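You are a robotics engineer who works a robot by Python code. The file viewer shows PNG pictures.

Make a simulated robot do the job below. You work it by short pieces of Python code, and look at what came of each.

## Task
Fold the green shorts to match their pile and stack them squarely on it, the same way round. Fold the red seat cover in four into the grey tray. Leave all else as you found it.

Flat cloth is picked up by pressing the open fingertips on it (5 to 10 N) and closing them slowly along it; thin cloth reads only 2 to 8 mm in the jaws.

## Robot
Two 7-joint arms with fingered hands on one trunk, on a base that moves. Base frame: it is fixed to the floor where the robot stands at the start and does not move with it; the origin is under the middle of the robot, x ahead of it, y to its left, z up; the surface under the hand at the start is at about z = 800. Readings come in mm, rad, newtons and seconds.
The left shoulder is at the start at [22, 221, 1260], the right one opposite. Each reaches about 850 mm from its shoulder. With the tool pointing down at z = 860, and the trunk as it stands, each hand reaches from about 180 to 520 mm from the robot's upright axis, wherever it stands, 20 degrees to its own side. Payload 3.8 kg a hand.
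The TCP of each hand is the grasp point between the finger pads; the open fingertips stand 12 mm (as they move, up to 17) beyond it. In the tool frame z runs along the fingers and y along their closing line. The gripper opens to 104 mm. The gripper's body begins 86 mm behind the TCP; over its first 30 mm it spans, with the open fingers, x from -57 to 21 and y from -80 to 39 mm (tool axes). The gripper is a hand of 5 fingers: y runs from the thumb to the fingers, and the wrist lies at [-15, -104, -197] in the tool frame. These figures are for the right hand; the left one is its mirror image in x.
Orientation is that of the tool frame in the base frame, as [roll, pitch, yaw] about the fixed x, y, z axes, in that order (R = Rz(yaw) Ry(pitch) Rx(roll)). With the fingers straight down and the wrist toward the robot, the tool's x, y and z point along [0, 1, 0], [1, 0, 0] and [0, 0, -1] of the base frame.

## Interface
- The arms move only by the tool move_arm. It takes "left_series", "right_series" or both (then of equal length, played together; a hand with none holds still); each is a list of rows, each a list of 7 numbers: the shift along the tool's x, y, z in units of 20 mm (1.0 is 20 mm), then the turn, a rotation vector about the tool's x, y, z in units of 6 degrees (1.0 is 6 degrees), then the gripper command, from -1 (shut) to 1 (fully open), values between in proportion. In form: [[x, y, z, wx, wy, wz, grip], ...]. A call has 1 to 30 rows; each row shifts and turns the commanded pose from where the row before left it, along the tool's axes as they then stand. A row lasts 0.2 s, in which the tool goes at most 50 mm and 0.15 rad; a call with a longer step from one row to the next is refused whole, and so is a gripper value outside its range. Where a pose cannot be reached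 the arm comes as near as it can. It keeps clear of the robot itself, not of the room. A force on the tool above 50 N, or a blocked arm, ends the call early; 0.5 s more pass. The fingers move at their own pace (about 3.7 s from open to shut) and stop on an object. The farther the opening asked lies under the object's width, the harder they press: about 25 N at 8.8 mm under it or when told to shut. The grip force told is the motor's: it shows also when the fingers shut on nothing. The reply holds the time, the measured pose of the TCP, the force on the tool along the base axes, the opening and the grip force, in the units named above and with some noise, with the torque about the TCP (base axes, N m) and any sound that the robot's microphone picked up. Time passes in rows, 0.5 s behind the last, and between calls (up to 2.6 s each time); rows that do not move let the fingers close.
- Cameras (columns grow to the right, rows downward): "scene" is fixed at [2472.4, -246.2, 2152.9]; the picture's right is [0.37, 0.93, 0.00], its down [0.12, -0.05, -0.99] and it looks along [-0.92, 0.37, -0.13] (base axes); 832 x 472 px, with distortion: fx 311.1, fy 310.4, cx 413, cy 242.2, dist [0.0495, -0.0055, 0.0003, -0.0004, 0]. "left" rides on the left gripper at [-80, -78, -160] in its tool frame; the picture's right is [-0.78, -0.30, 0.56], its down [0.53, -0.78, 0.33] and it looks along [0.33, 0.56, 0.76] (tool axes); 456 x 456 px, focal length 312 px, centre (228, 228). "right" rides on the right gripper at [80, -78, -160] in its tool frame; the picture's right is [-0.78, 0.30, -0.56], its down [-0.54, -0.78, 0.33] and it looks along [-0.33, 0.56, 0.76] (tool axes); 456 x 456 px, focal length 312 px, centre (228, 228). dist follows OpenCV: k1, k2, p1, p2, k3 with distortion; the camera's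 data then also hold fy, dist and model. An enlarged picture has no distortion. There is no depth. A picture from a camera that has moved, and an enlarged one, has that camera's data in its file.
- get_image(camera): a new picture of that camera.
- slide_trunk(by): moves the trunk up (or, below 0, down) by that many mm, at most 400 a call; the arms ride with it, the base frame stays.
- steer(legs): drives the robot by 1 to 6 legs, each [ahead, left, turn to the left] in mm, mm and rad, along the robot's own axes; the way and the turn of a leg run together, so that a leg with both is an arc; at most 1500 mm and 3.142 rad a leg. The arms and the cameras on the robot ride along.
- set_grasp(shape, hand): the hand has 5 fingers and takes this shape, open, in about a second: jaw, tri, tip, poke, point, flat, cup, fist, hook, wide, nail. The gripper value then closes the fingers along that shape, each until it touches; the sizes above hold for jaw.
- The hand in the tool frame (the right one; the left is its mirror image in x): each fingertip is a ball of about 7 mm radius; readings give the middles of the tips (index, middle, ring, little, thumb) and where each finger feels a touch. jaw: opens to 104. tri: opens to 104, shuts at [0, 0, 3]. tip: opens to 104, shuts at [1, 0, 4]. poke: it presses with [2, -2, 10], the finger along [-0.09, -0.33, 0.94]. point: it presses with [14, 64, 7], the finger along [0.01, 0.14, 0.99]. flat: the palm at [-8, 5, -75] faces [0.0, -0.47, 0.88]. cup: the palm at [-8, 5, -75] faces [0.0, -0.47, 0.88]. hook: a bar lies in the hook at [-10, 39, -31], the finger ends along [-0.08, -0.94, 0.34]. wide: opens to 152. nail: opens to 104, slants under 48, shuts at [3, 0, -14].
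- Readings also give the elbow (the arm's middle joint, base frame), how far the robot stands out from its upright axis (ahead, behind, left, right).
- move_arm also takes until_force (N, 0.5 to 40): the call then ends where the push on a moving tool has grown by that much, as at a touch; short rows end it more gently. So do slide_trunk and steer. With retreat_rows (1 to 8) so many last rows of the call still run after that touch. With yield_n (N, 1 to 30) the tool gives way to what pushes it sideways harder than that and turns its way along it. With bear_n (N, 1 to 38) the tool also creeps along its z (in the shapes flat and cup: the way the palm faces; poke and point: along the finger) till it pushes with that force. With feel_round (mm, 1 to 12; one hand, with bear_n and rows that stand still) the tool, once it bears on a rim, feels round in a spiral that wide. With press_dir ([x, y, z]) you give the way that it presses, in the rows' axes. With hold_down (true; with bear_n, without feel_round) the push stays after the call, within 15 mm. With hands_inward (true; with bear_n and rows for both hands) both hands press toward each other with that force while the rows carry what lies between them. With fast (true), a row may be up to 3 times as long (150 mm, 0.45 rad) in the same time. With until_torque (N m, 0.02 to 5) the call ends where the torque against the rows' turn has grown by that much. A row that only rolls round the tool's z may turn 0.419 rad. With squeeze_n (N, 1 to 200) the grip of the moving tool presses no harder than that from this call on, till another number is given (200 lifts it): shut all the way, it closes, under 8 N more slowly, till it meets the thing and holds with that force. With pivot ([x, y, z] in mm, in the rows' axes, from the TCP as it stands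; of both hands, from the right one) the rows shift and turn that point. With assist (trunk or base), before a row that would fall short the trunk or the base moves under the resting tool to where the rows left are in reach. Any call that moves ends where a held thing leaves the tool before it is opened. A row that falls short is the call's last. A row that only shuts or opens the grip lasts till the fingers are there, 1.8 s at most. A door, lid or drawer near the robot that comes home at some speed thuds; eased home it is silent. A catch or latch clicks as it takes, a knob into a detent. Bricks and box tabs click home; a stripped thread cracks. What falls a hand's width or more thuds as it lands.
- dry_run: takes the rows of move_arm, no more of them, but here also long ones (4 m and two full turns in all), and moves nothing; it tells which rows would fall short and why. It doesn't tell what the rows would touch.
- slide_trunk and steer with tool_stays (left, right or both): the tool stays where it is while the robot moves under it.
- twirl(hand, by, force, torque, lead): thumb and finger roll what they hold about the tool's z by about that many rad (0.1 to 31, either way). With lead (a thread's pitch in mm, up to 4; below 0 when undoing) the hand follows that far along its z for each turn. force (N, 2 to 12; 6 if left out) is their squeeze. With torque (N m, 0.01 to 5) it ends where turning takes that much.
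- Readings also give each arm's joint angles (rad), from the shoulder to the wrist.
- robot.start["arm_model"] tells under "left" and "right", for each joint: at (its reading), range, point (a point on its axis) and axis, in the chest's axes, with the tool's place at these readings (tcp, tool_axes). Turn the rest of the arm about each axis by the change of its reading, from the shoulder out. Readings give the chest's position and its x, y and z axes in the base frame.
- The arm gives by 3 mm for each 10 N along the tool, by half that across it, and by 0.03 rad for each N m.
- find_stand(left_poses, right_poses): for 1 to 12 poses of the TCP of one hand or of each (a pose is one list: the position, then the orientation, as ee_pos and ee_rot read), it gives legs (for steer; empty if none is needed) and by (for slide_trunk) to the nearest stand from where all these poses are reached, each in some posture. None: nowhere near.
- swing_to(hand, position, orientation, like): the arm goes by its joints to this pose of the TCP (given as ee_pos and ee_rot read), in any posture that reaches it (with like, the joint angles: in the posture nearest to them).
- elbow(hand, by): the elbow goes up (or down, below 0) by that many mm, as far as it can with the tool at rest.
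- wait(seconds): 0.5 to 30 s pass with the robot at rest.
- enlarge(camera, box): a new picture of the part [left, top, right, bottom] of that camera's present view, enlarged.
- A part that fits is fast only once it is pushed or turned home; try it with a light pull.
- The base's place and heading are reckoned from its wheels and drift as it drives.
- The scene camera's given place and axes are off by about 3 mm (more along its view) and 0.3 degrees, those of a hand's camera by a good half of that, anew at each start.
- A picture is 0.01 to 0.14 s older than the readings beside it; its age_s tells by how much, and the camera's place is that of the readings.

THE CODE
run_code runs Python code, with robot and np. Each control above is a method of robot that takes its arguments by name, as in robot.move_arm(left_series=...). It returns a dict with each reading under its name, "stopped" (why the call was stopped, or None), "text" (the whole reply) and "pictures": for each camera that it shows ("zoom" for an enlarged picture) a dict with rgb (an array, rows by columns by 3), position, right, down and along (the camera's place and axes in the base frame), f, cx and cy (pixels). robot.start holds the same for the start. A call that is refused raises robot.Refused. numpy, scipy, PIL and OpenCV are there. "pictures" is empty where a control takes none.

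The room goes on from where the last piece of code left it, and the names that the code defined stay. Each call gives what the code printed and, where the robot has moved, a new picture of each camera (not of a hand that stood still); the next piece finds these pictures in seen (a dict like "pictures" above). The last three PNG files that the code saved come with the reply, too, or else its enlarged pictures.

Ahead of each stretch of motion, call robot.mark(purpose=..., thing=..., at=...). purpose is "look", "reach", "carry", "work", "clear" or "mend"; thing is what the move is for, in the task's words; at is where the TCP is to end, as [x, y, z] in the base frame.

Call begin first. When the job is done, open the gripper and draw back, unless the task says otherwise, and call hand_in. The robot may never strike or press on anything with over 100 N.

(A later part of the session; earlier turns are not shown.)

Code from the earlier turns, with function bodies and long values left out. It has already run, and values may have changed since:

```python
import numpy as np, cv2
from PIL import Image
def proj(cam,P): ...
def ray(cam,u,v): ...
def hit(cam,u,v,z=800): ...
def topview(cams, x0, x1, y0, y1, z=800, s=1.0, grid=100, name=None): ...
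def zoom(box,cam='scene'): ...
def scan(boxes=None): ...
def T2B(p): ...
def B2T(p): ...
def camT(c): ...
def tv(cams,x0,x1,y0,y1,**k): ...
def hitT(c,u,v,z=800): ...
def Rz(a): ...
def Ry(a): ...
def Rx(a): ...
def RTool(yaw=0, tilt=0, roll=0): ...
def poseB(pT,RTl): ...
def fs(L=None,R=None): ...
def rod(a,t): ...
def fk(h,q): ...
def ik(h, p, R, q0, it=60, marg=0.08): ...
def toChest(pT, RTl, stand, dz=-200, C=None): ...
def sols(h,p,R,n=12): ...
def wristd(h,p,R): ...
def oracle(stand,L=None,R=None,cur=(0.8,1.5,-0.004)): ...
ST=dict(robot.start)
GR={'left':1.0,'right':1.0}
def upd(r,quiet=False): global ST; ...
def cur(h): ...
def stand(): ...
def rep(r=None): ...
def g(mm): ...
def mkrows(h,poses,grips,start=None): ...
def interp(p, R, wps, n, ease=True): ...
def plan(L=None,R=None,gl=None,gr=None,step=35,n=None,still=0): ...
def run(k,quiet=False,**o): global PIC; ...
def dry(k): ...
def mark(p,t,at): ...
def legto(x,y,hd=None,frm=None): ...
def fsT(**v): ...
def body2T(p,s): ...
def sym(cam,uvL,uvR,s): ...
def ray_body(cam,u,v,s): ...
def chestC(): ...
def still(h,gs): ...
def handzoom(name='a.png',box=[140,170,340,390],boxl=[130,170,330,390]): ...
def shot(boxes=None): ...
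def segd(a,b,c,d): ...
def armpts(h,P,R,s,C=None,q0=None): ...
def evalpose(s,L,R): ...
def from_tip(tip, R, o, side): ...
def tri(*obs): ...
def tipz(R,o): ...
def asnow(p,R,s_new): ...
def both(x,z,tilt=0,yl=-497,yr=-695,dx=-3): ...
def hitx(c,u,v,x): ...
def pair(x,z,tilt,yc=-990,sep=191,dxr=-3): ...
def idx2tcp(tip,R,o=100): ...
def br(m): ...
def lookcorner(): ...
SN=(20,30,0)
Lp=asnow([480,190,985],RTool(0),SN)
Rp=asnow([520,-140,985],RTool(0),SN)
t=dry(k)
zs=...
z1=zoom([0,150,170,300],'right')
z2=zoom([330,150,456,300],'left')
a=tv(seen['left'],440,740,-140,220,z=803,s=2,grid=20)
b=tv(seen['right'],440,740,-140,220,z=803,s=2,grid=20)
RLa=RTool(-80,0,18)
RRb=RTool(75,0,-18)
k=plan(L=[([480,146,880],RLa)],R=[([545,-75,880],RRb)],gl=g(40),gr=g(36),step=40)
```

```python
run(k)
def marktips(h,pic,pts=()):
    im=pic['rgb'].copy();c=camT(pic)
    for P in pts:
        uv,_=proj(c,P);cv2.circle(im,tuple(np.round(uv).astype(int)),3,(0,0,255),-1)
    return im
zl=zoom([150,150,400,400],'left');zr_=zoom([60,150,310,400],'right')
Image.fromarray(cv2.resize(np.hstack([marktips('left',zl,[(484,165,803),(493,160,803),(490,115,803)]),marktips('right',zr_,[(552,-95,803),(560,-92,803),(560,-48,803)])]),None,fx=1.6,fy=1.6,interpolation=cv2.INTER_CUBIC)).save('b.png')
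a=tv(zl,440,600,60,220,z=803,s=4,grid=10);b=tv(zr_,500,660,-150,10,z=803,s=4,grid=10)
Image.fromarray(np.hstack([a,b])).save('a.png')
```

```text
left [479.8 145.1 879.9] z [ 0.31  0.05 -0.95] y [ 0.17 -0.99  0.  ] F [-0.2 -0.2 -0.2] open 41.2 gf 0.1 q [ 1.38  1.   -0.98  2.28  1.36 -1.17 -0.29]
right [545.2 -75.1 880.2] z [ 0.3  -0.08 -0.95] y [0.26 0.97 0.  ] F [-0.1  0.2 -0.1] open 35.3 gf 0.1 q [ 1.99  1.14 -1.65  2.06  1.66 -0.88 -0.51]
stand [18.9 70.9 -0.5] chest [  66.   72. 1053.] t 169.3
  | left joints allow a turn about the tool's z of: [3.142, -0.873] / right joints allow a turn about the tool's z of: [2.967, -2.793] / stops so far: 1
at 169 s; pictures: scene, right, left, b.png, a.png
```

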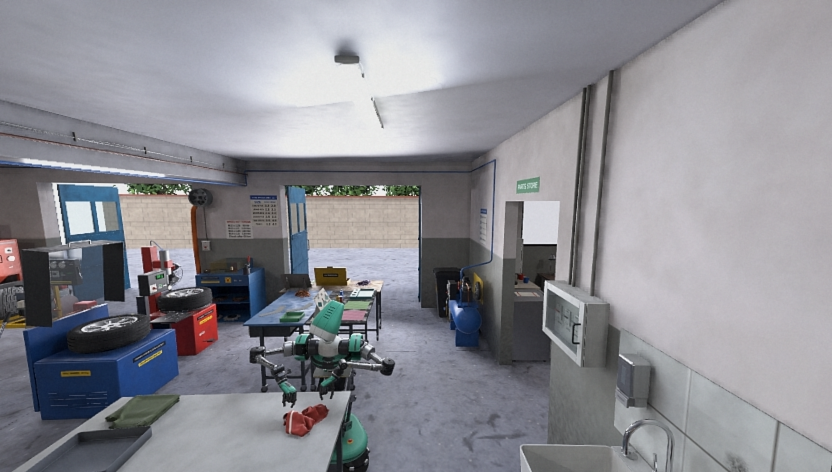

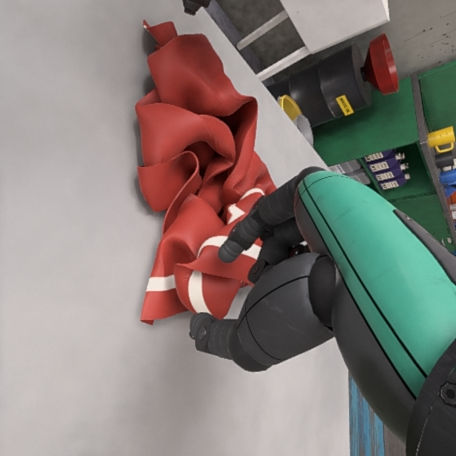

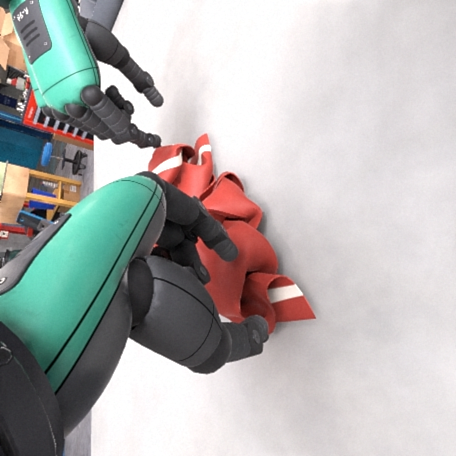

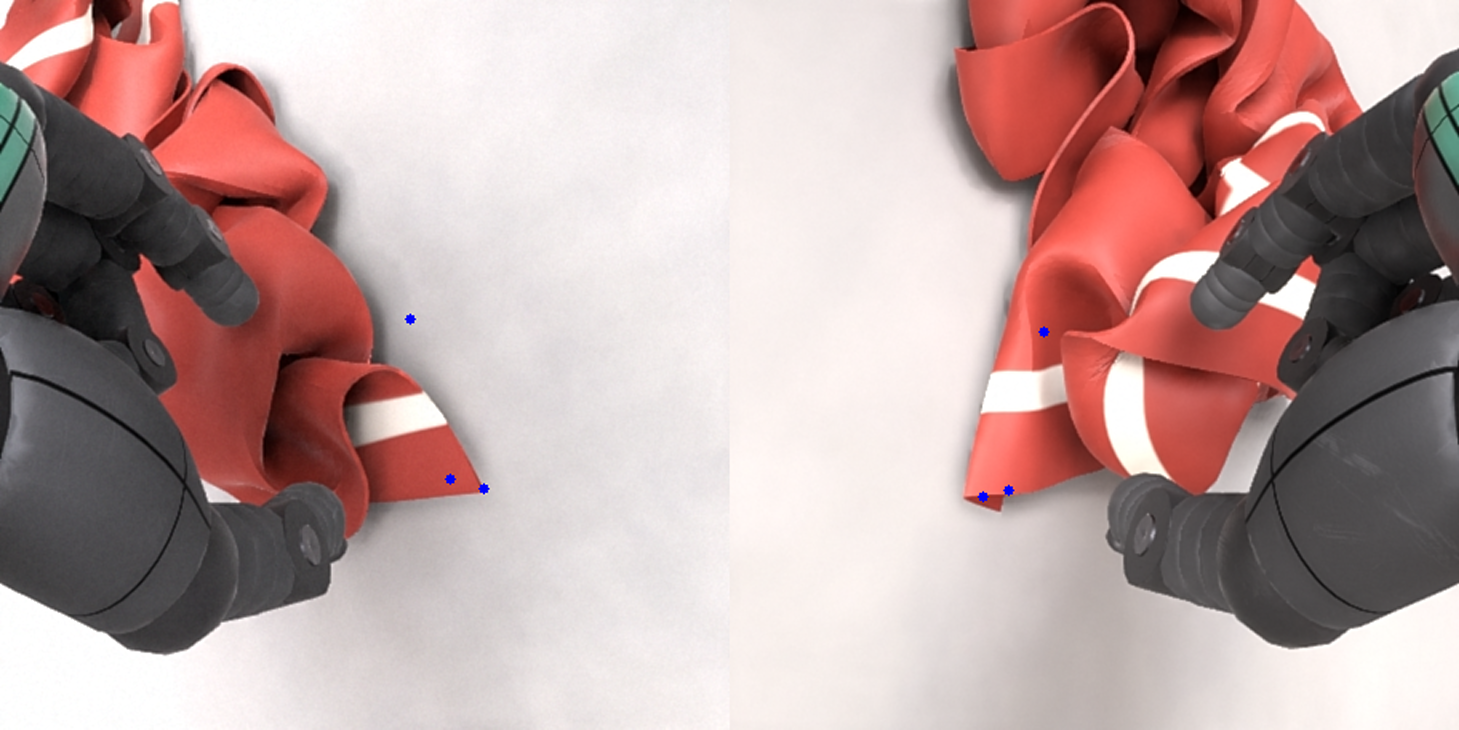

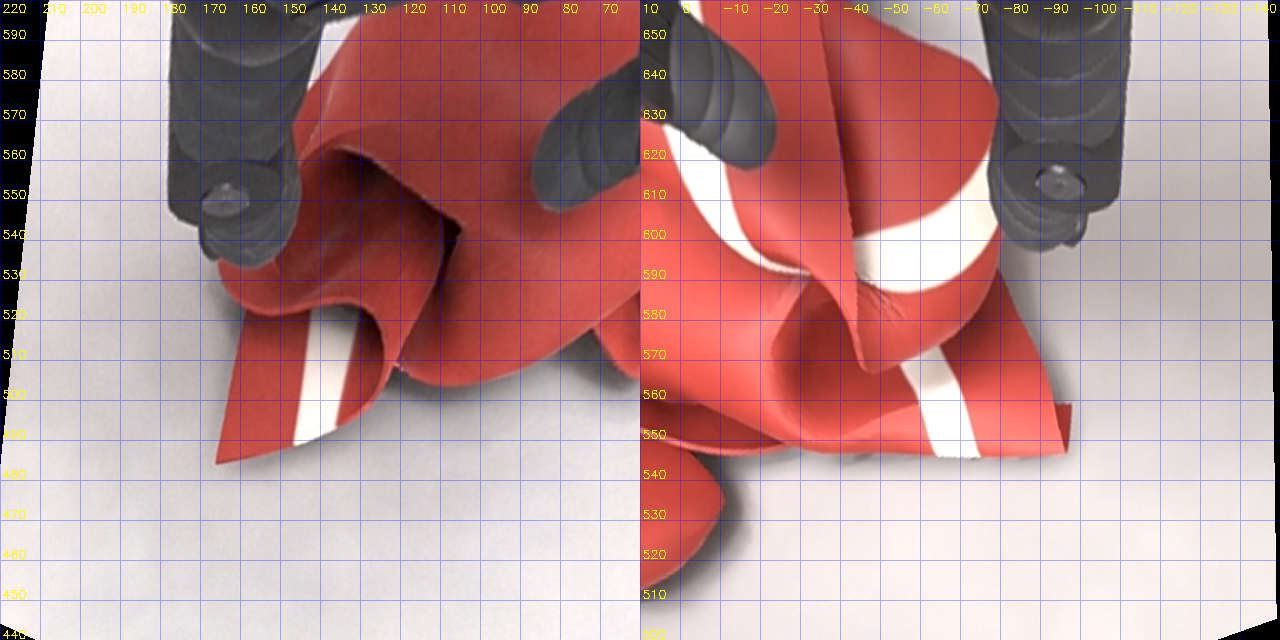

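```python
RLa=RTool(-90,0,18);RRb=RTool(88,0,-18)
k=plan(L=[([482,138,845],RLa),([490,138,817],RLa)],R=[([544,-66,845],RRb),([552,-66,817],RRb)],gl=g(34),gr=g(36),n=7)
t=dry(k)
if 'every row' in t:
    mark('reach','red seat cover',[493,138,810]);run(k,quiet=True)
    run({h+'_series':still(h,[GR[h]]*6) for h in GR},bear_n=6)
    handzoom(boxl=[170,190,330,380],box=[130,190,290,380])
```

```text
dry: every row is in reach
left fingertips at the last pose, as now bent (base frame): [[498.0, -80.0, 813.0], [502.0, -49.0, 864.0], [515.0, -51.0, 877.0], [524.0, -53.0, 887.0], [518.0, -29.0, 814.0]]
right fingertips at the last pose, as now bent (base frame): [[499.0, -245.0, 813.0], [481.0, -268.0, 864.0], [491.0, -276.0, 877.0], [498.0, -281.0, 887.0], [478.0, -291.0, 814.0]]
left [491.9 137.8 812.3] z [ 0.31 -0.   -0.95] y [ 0. -1.  0.] F [-1.9  0.3  7.4] open 32.8 gf 0.1 q [ 1.25  0.96 -1.05  2.16  1.37 -1.05 -0.6 ]
right [553.6 -64.7 811.2] z [ 0.31 -0.   -0.95] y [0.03 1.   0.01] F [-0.7  0.3  4.2] open 35.8 gf 0.1 q [ 1.8   1.07 -1.64  1.92  1.8  -0.81 -0.92]
stand [18.9 71.  -0.5] chest [  64.   72. 1054.] t 172.9
  | left_touch: [[-3.7, 25.3, 11.6], -, -, -, [-2.8, -29.3, 11.6]] / left joints allow a turn about the tool's z of: [2.967, -2.618] / right joints allow a turn about the tool's z of: [3.142, -2.618] / stops so far: 1
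at 173 s; pictures: scene, right, left, a.png
```

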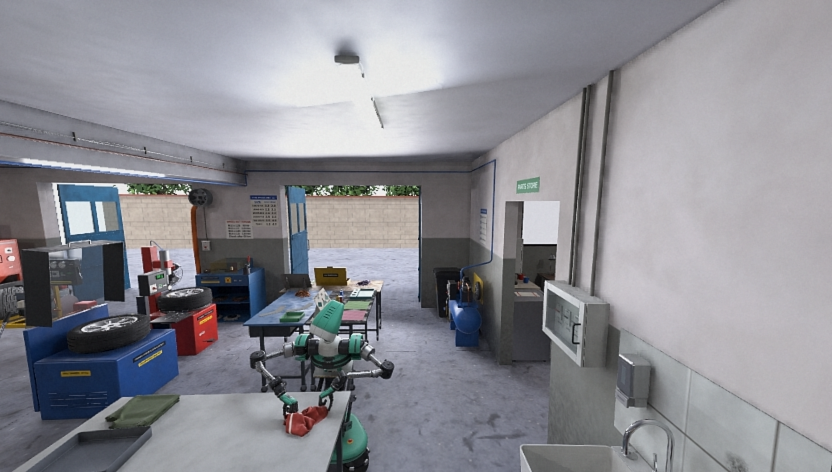

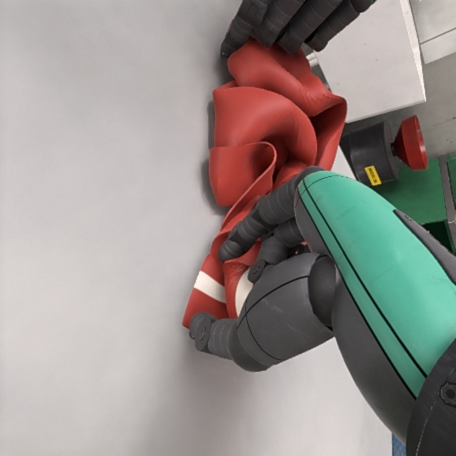

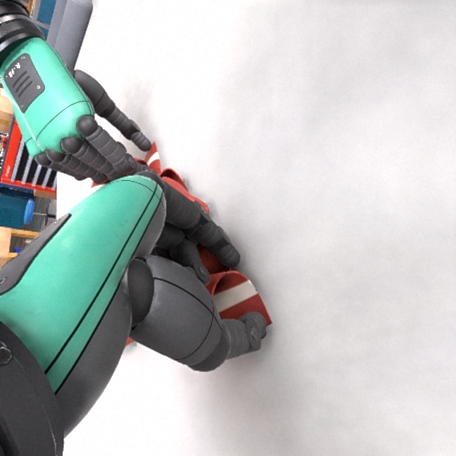

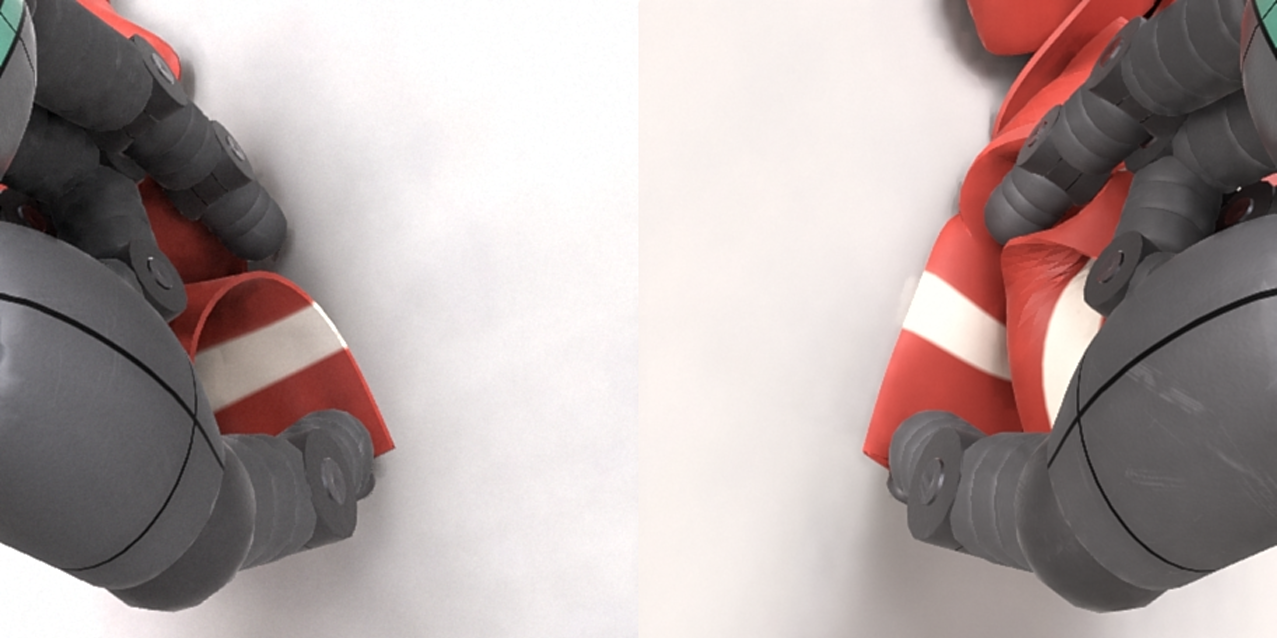

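```python
gs=[g(v) for v in [31,26,21,16,11,6]]+[-1,-1]
kk={h+'_series':still(h,gs) for h in GR}
d=cur('left')[1].T@np.array([2.2,0,0])/20
for i in range(3): kk['left_series'][i][:3]=[float(x) for x in d]
mark('work','red seat cover',[498,138,811])
run(kk,bear_n=6)
handzoom(boxl=[170,190,330,380],box=[130,190,290,380])
```

```text
left [498.8 138.4 810.7] z [ 0.31 -0.   -0.95] y [ 0. -1.  0.] F [-1.3 -1.2  5.9] open 8.7 gf 24.9 q [ 1.25  0.96 -1.05  2.13  1.38 -1.05 -0.61]
right [554.4 -64.5 810.2] z [ 0.31 -0.01 -0.95] y [0.03 1.   0.01] F [-0.4  1.8  6.7] open 7.3 gf 25.0 q [ 1.8   1.07 -1.64  1.92  1.79 -0.81 -0.92]
stand [18.9 70.9 -0.5] chest [  64.   72. 1054.] t 175.5
  | left_touch: [[-4.8, 8.4, 9.8], -, -, -, -] / left joints allow a turn about the tool's z of: [2.967, -2.618] / right joints allow a turn about the tool's z of: [3.142, -2.618] / stops so far: 1
at 176 s; pictures: scene, right, left, a.png
```

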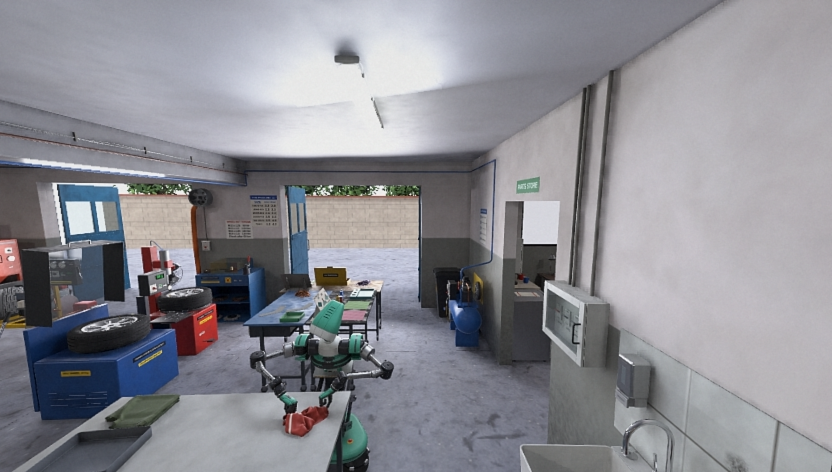

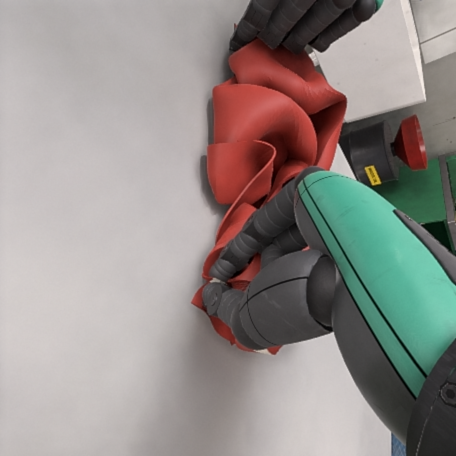

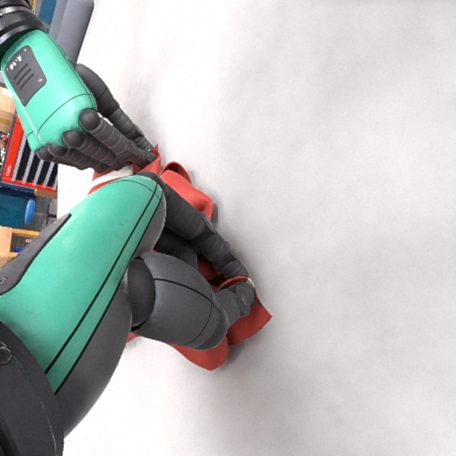

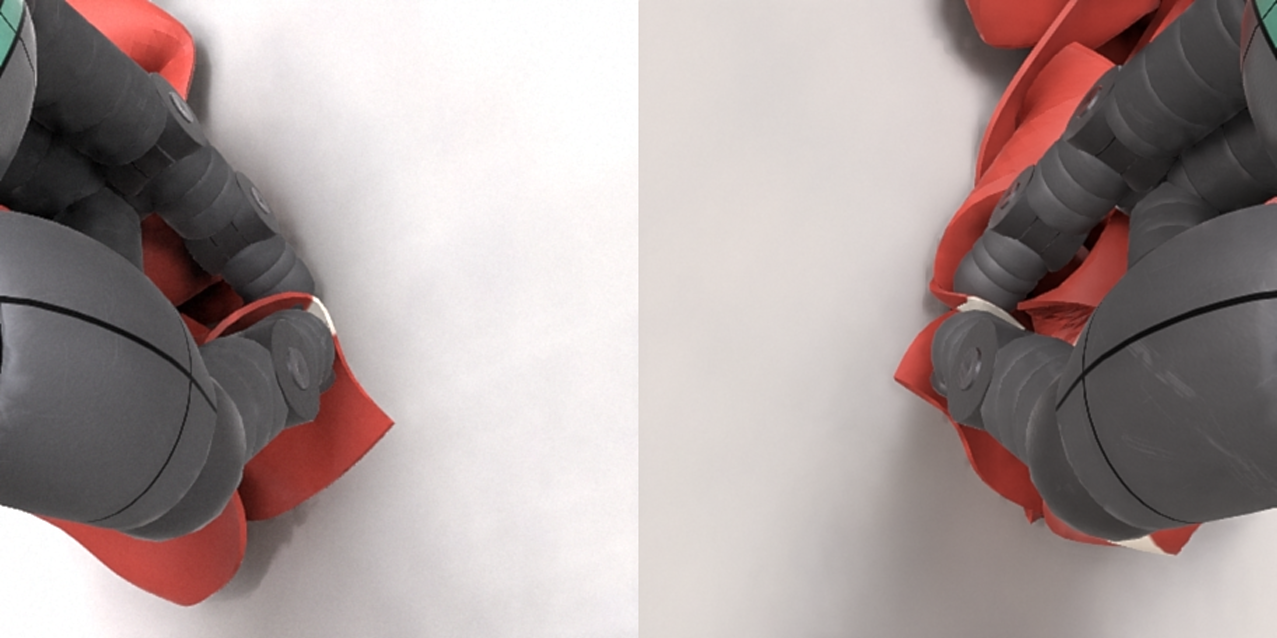

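```python
k=plan(L=[([490,145,870],RLa),([510,200,1100],RLa)],R=[([540,-85,870],RRb),([510,-200,1100],RRb)],n=14)
t=dry(k)
if 'every row' in t:
    mark('work','red seat cover',[510,-200,1100]);run(k)
    zs=zoom([235,330,385,450]);Image.fromarray(cv2.resize(zs['rgb'],None,fx=1.5,fy=1.5,interpolation=cv2.INTER_CUBIC)).save('a.png')
```

```text
dry: every row is in reach
left fingertips at the last pose, as now bent (base frame): [[546.0, -12.0, 1095.0], [541.0, -1.0, 1156.0], [555.0, -4.0, 1167.0], [565.0, -7.0, 1175.0], [552.0, 0.0, 1096.0]]
right fingertips at the last pose, as now bent (base frame): [[402.0, -369.0, 1094.0], [390.0, -374.0, 1156.0], [402.0, -381.0, 1167.0], [411.0, -387.0, 1176.0], [398.0, -383.0, 1096.0]]
left [ 511.9  199.9 1097.8] z [ 0.3   0.   -0.95] y [ 0. -1. -0.] F [-0.4 -0.3 -0.7] open 8.7 gf 11.3 q [ 1.83  0.82 -0.78  1.78  1.86 -1.64 -0.59]
right [ 511.9 -199.4 1097.3] z [ 0.31 -0.02 -0.95] y [ 0.04  1.   -0.01] F [-0.1  0.9 -0.8] open 5.0 gf 25.2 q [ 2.26  1.21 -1.33  1.66  2.18 -1.57 -0.98]
stand [18.9 70.9 -0.5] chest [  66.   72. 1052.] t 180.2
  | left joints allow a turn about the tool's z of: [2.094, -3.665] / right joints allow a turn about the tool's z of: [3.84, -1.92] / stops so far: 1
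at 180 s; pictures: scene, right, left, a.png
```

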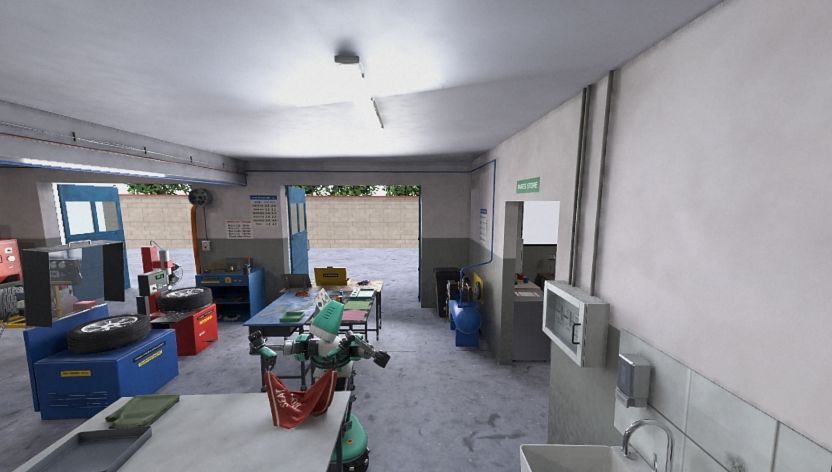

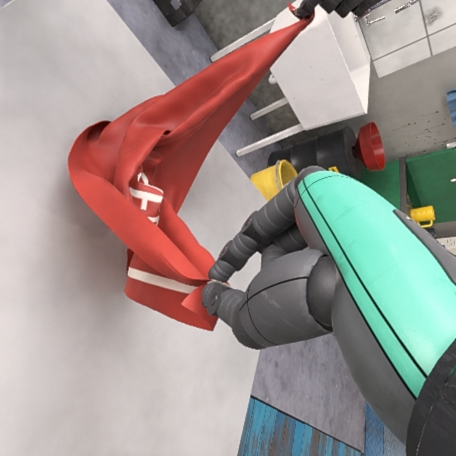

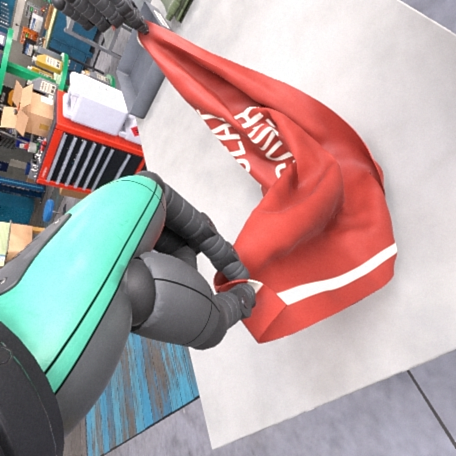

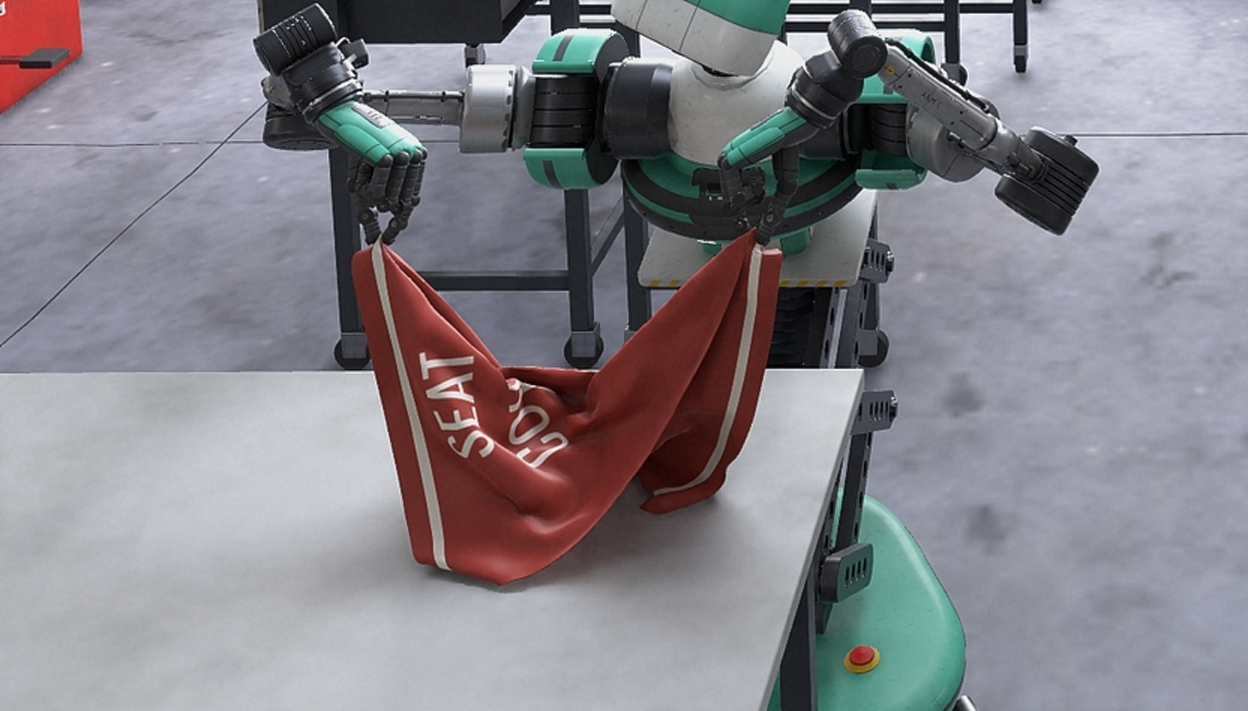

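```python
mark('work','red seat cover',[540,-580,1190])
r=upd(robot.steer(legs=[legto(10,-250,0)]),quiet=True)
s=stand();yc=s[1]
k=plan(L=[([520,yc+310,1190],RLa)],R=[([520,yc-310,1190],RRb)],n=8)
t=dry(k)
if 'every row' in t:
    run(k)
    zs=zoom([160,315,350,460]);Image.fromarray(cv2.resize(zs['rgb'],None,fx=1.5,fy=1.5,interpolation=cv2.INTER_CUBIC)).save('a.png')
```

```text
dry: every row is in reach
left fingertips at the last pose, as now bent (base frame): [[499.0, -150.0, 1186.0], [493.0, -138.0, 1248.0], [507.0, -141.0, 1260.0], [517.0, -144.0, 1269.0], [505.0, -137.0, 1188.0]]
right fingertips at the last pose, as now bent (base frame): [[273.0, -712.0, 1187.0], [260.0, -717.0, 1249.0], [273.0, -724.0, 1260.0], [281.0, -730.0, 1269.0], [269.0, -726.0, 1188.0]]
left [ 520.2   55.1 1189.8] z [ 0.31 -0.   -0.95] y [-0. -1.  0.] F [-0.6 -0.8 -0.4] open 6.7 gf 11.2 q [ 2.16  0.92 -0.89  1.21  1.98 -1.96 -1.02]
right [ 520.6 -564.9 1190.3] z [ 0.31 -0.01 -0.95] y [ 0.04  1.   -0.  ] F [-0.2  1.5 -0.9] open 5.0 gf 25.4 q [ 2.41  1.   -1.3   1.22  2.17 -1.83 -1.06]
stand [ 1.110e+01 -2.558e+02  1.000e-01] chest [  58. -254. 1052.] t 185.7
  | left joints allow a turn about the tool's z of: [0.175, -2.967] / right joints allow a turn about the tool's z of: [2.793, -0.349] / stops so far: 1
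at 186 s; pictures: scene, right, left, a.png
```

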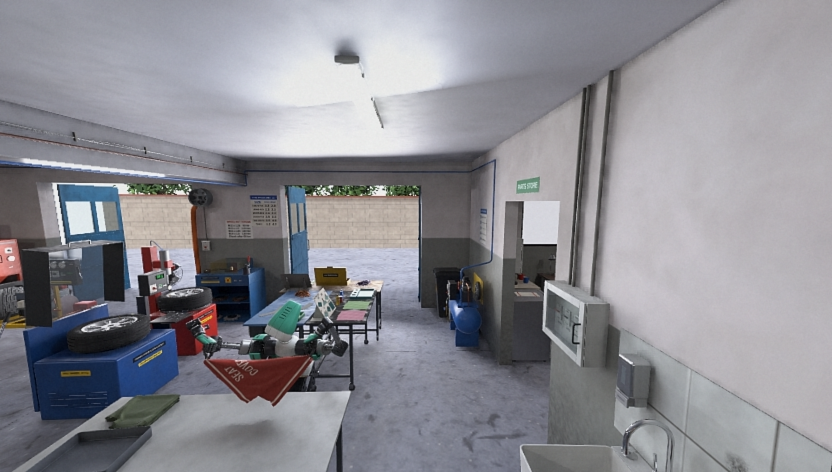

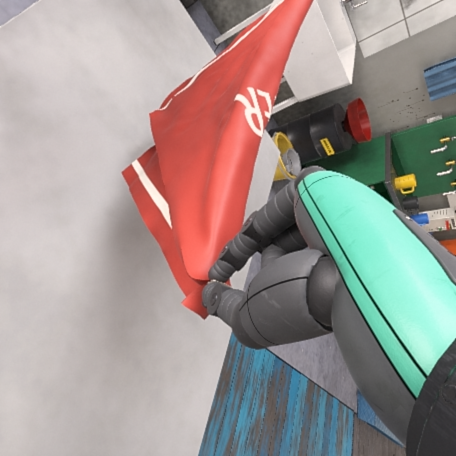

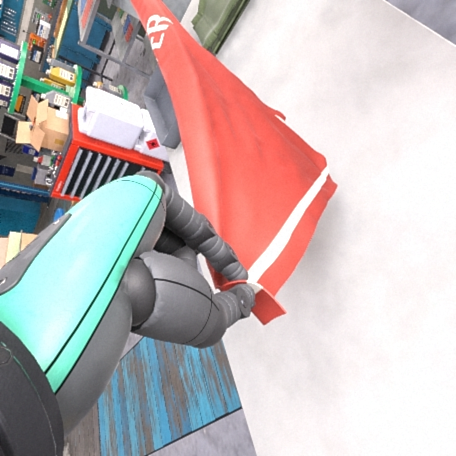

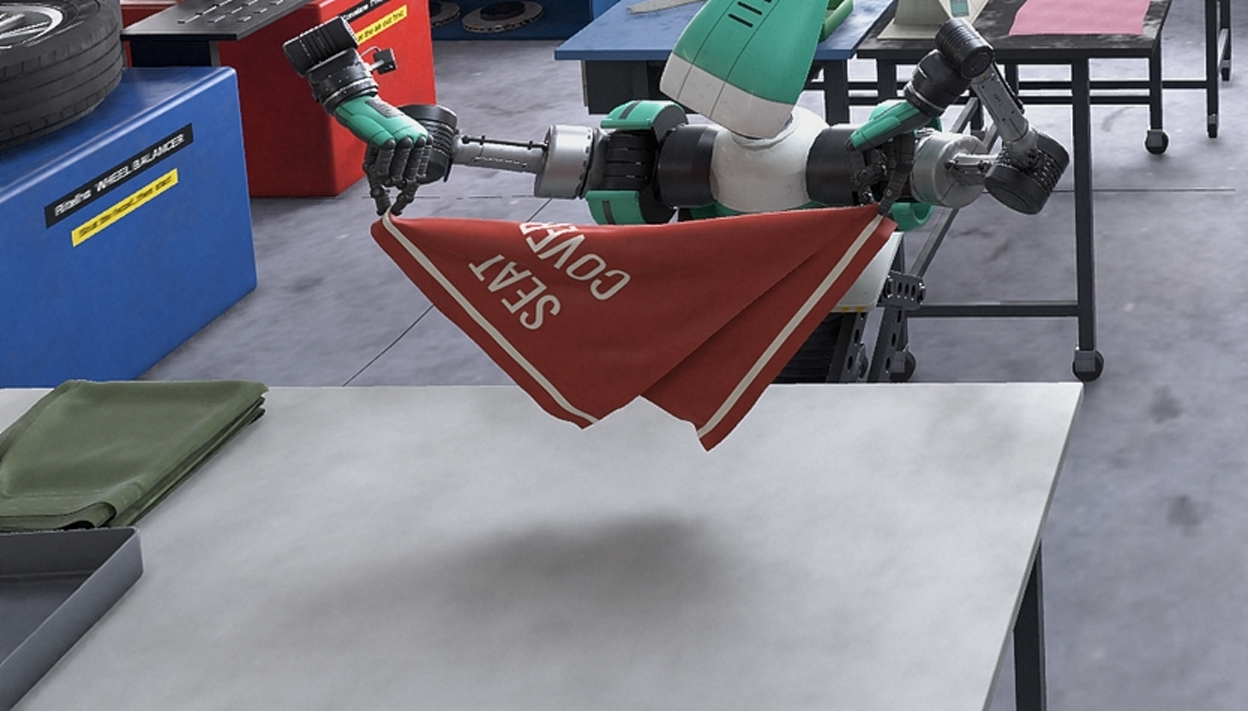

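```python
D=tri((zs,708/1.5,451/1.5),(seen['left'],337,186));C_=tri((zs,583/1.5,429/1.5),(seen['right'],122,173));print(D,C_)
A_=hitx(zs,897/1.5,222/1.5,520);B_=hitx(zs,371/1.5,227/1.5,520);print(A_,B_)
Dp=hitx(zs,708/1.5,451/1.5,520);Cp_=hitx(zs,583/1.5,429/1.5,520);print(Dp,Cp_)
for a,b in [(A_,Dp),(A_,Cp_),(B_,Cp_),(B_,Dp),(A_,B_)]: print(round(np.linalg.norm(a-b)))
```

```text
(array([ 540.4, -170.6,  862.3]), [9.8, 9.8]) (array([ 526.9, -346. ,  888.3]), [0.8, 0.8])
[ 520.   70. 1169.] [ 520. -600. 1162.]
[ 520. -189.  853.] [ 520. -349.  884.]
409
507
375
514
670
at 186 s; pictures: none, as the robot has not moved
```

```python
def pr2(x,z,half=303): return ([x,yc+half,z],RLa),([x,yc-half,z],RRb)
W=[pr2(500,1140,306),pr2(535,1100),pr2(600,1030),pr2(670,940,295)]
k=plan(L=[w[0] for w in W],R=[w[1] for w in W],n=14)
t=dry(k)
if 'every row' in t:
    mark('work','red seat cover',W[-1][1][0]);run(k)
    zs=zoom([160,345,350,470]);Image.fromarray(cv2.resize(zs['rgb'],None,fx=1.5,fy=1.5,interpolation=cv2.INTER_CUBIC)).save('a.png')
```

```text
dry: every row is in reach
left fingertips at the last pose, as now bent (base frame): [[632.0, -221.0, 937.0], [626.0, -209.0, 998.0], [640.0, -212.0, 1010.0], [649.0, -215.0, 1019.0], [638.0, -209.0, 938.0]]
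right fingertips at the last pose, as now bent (base frame): [[418.0, -755.0, 937.0], [405.0, -760.0, 999.0], [417.0, -767.0, 1010.0], [425.0, -773.0, 1020.0], [413.0, -768.0, 939.0]]
left [669.6  38.4 939.2] z [ 0.31 -0.   -0.95] y [-0. -1.  0.] F [-0.5 -0.5 -0.1] open 2.2 gf 11.4 q [ 1.72  0.83 -1.03  1.07  1.86 -1.51 -1.43]
right [ 670.8 -549.9  940.8] z [ 0.31 -0.   -0.95] y [0.03 1.   0.01] F [-0.2  0.9 -0.6] open 5.0 gf 24.6 q [ 1.93  0.9  -1.42  1.09  2.1  -1.36 -1.45]
stand [ 1.110e+01 -2.558e+02  1.000e-01] chest [  58. -254. 1052.] t 190.9
  | left joints allow a turn about the tool's z of: [0.873, -4.363] / right joints allow a turn about the tool's z of: [4.363, -0.873] / stops so far: 1
at 191 s; pictures: scene, right, left, a.png
```

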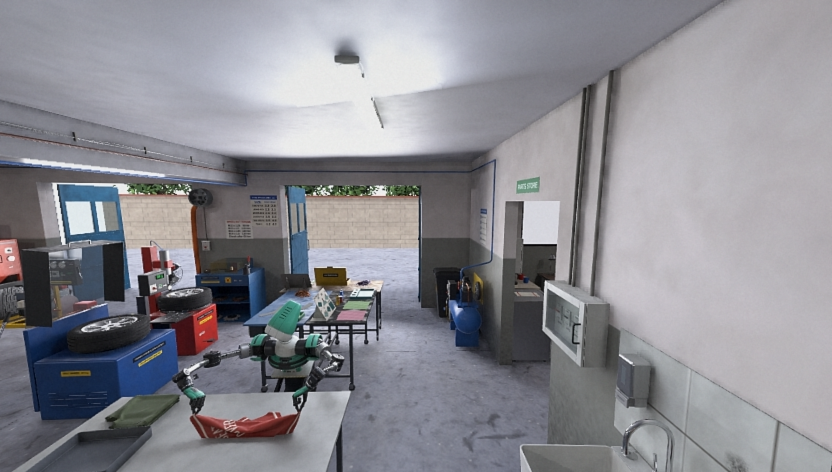

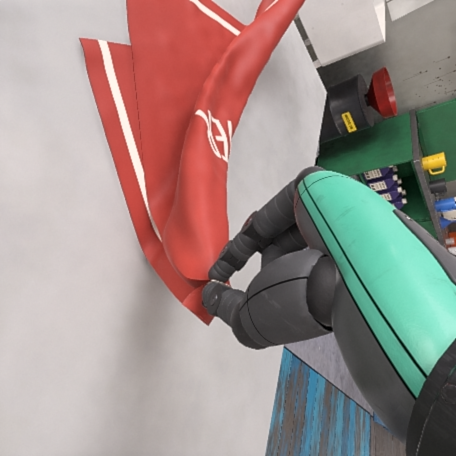

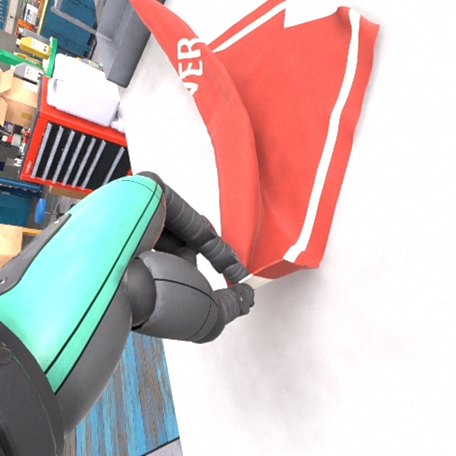

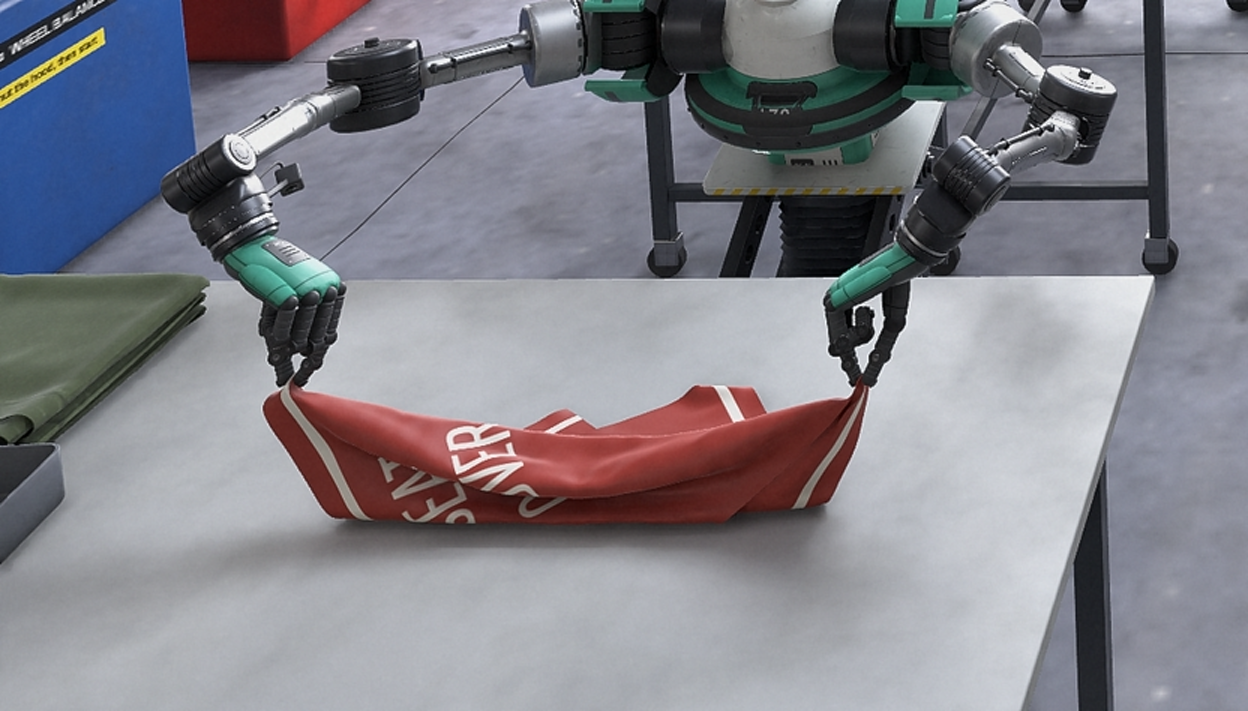

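```python
zl=zoom([280,0,400,90],'left');zr_=zoom([40,0,200,120],'right');zl2=zoom([200,240,300,330],'left');zr2=zoom([160,240,260,330],'right')
Image.fromarray(np.vstack([np.hstack([zl['rgb'],zr_['rgb'],zl2['rgb']])])).save('b.png')
z3=zoom([235,398,290,425]);Image.fromarray(cv2.resize(z3['rgb'],None,fx=1.5,fy=1.5,interpolation=cv2.INTER_CUBIC)).save('a.png')
tv([seen['right'],seen['left']],420,720,-560,60,z=802,s=2,grid=20,name='top.png')
```

```text
at 192 s; pictures: b.png, a.png, top.png
```

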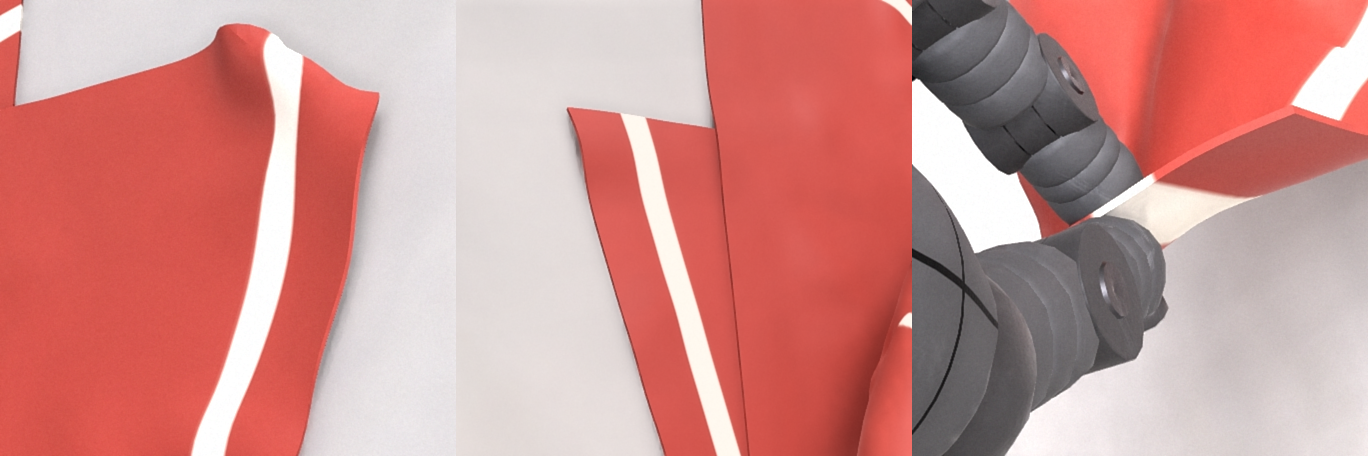

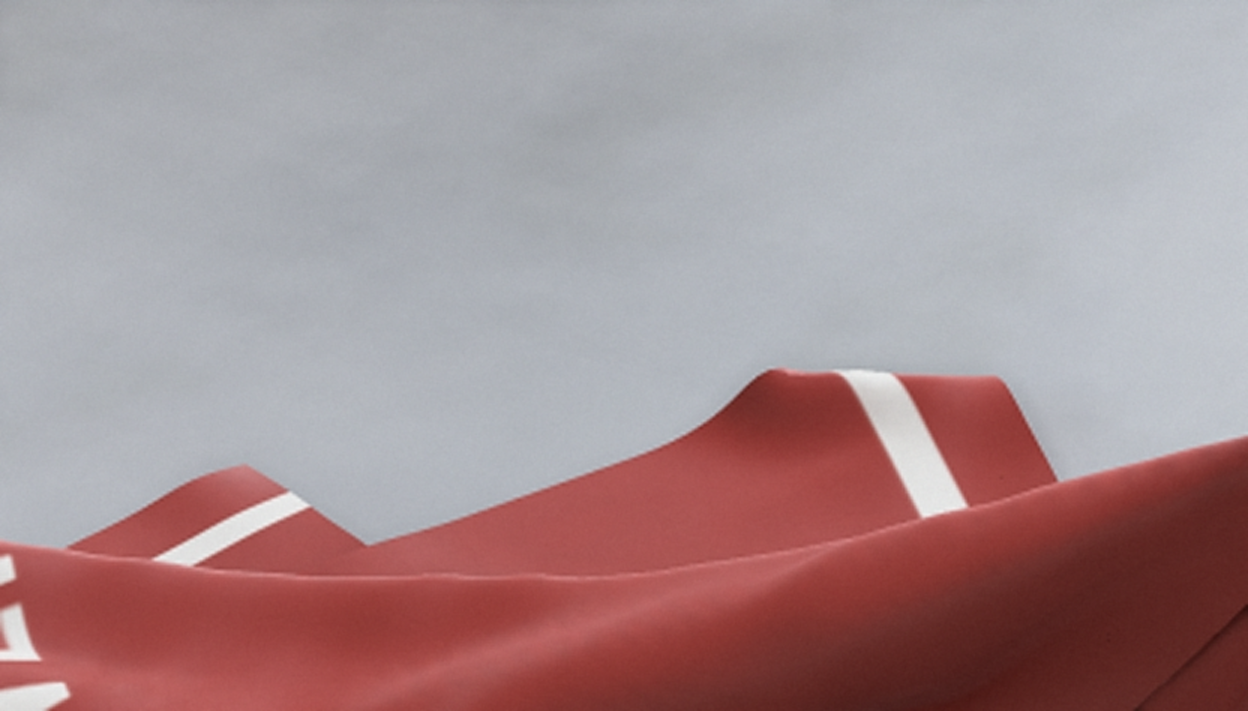

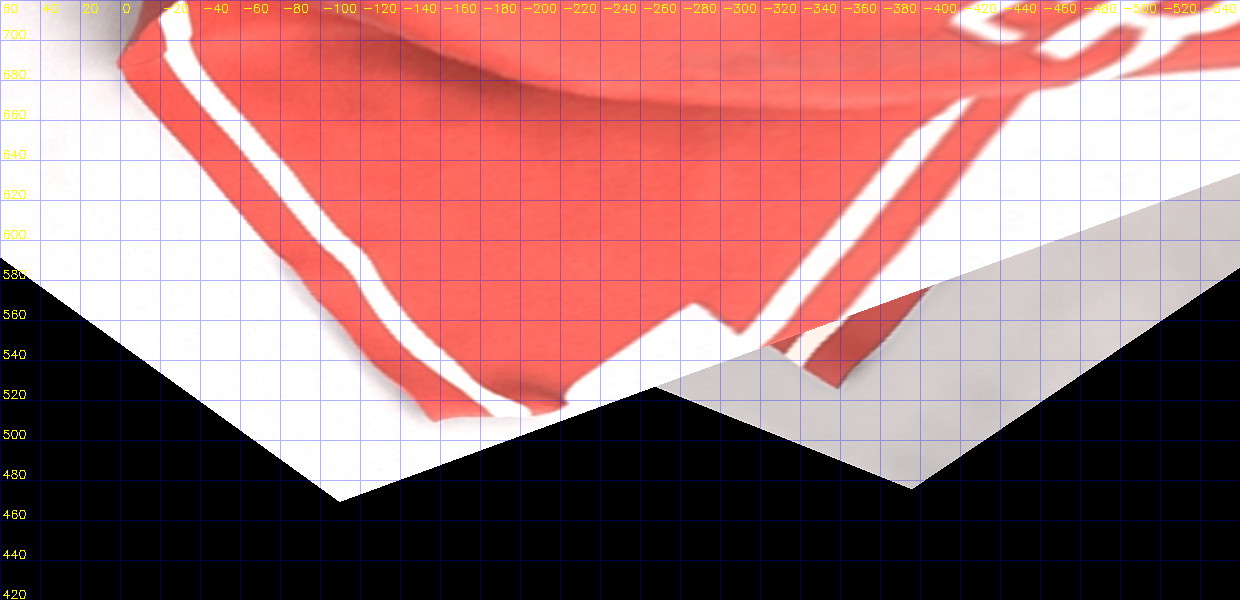

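```python
W=[pr2(680,1035,297)]
k=plan(L=[w[0] for w in W],R=[w[1] for w in W],n=8)
t=dry(k)
if 'every row' in t:
    mark('mend','red seat cover',W[-1][1][0]);run(k)
    zs=zoom([160,345,350,470]);Image.fromarray(cv2.resize(zs['rgb'],None,fx=1.5,fy=1.5,interpolation=cv2.INTER_CUBIC)).save('a.png')
```

```text
dry: every row is in reach
left fingertips at the last pose, as now bent (base frame): [[641.0, -223.0, 1031.0], [636.0, -211.0, 1094.0], [650.0, -214.0, 1106.0], [659.0, -217.0, 1115.0], [647.0, -211.0, 1033.0]]
right fingertips at the last pose, as now bent (base frame): [[425.0, -761.0, 1031.0], [412.0, -766.0, 1093.0], [425.0, -773.0, 1104.0], [433.0, -779.0, 1114.0], [421.0, -775.0, 1033.0]]
left [ 679.8   40.9 1035.9] z [ 0.31  0.   -0.95] y [ 0. -1. -0.] F [-0.2 -0.6 -0.6] open 2.0 gf 11.4 q [ 1.95  0.67 -1.01  0.79  1.79 -1.7  -1.44]
right [ 679.6 -553.8 1034.4] z [ 0.31 -0.01 -0.95] y [ 0.03  1.   -0.  ] F [ 0.1  1.1 -0.7] open 5.0 gf 24.7 q [ 2.11  0.74 -1.42  0.81  2.09 -1.57 -1.45]
stand [ 1.110e+01 -2.558e+02  1.000e-01] chest [  58. -254. 1052.] t 193.6
  | left joints allow a turn about the tool's z of: [0.175, -3.84] / right joints allow a turn about the tool's z of: [3.84, -0.349] / stops so far: 1
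at 194 s; pictures: scene, right, left, a.png
```

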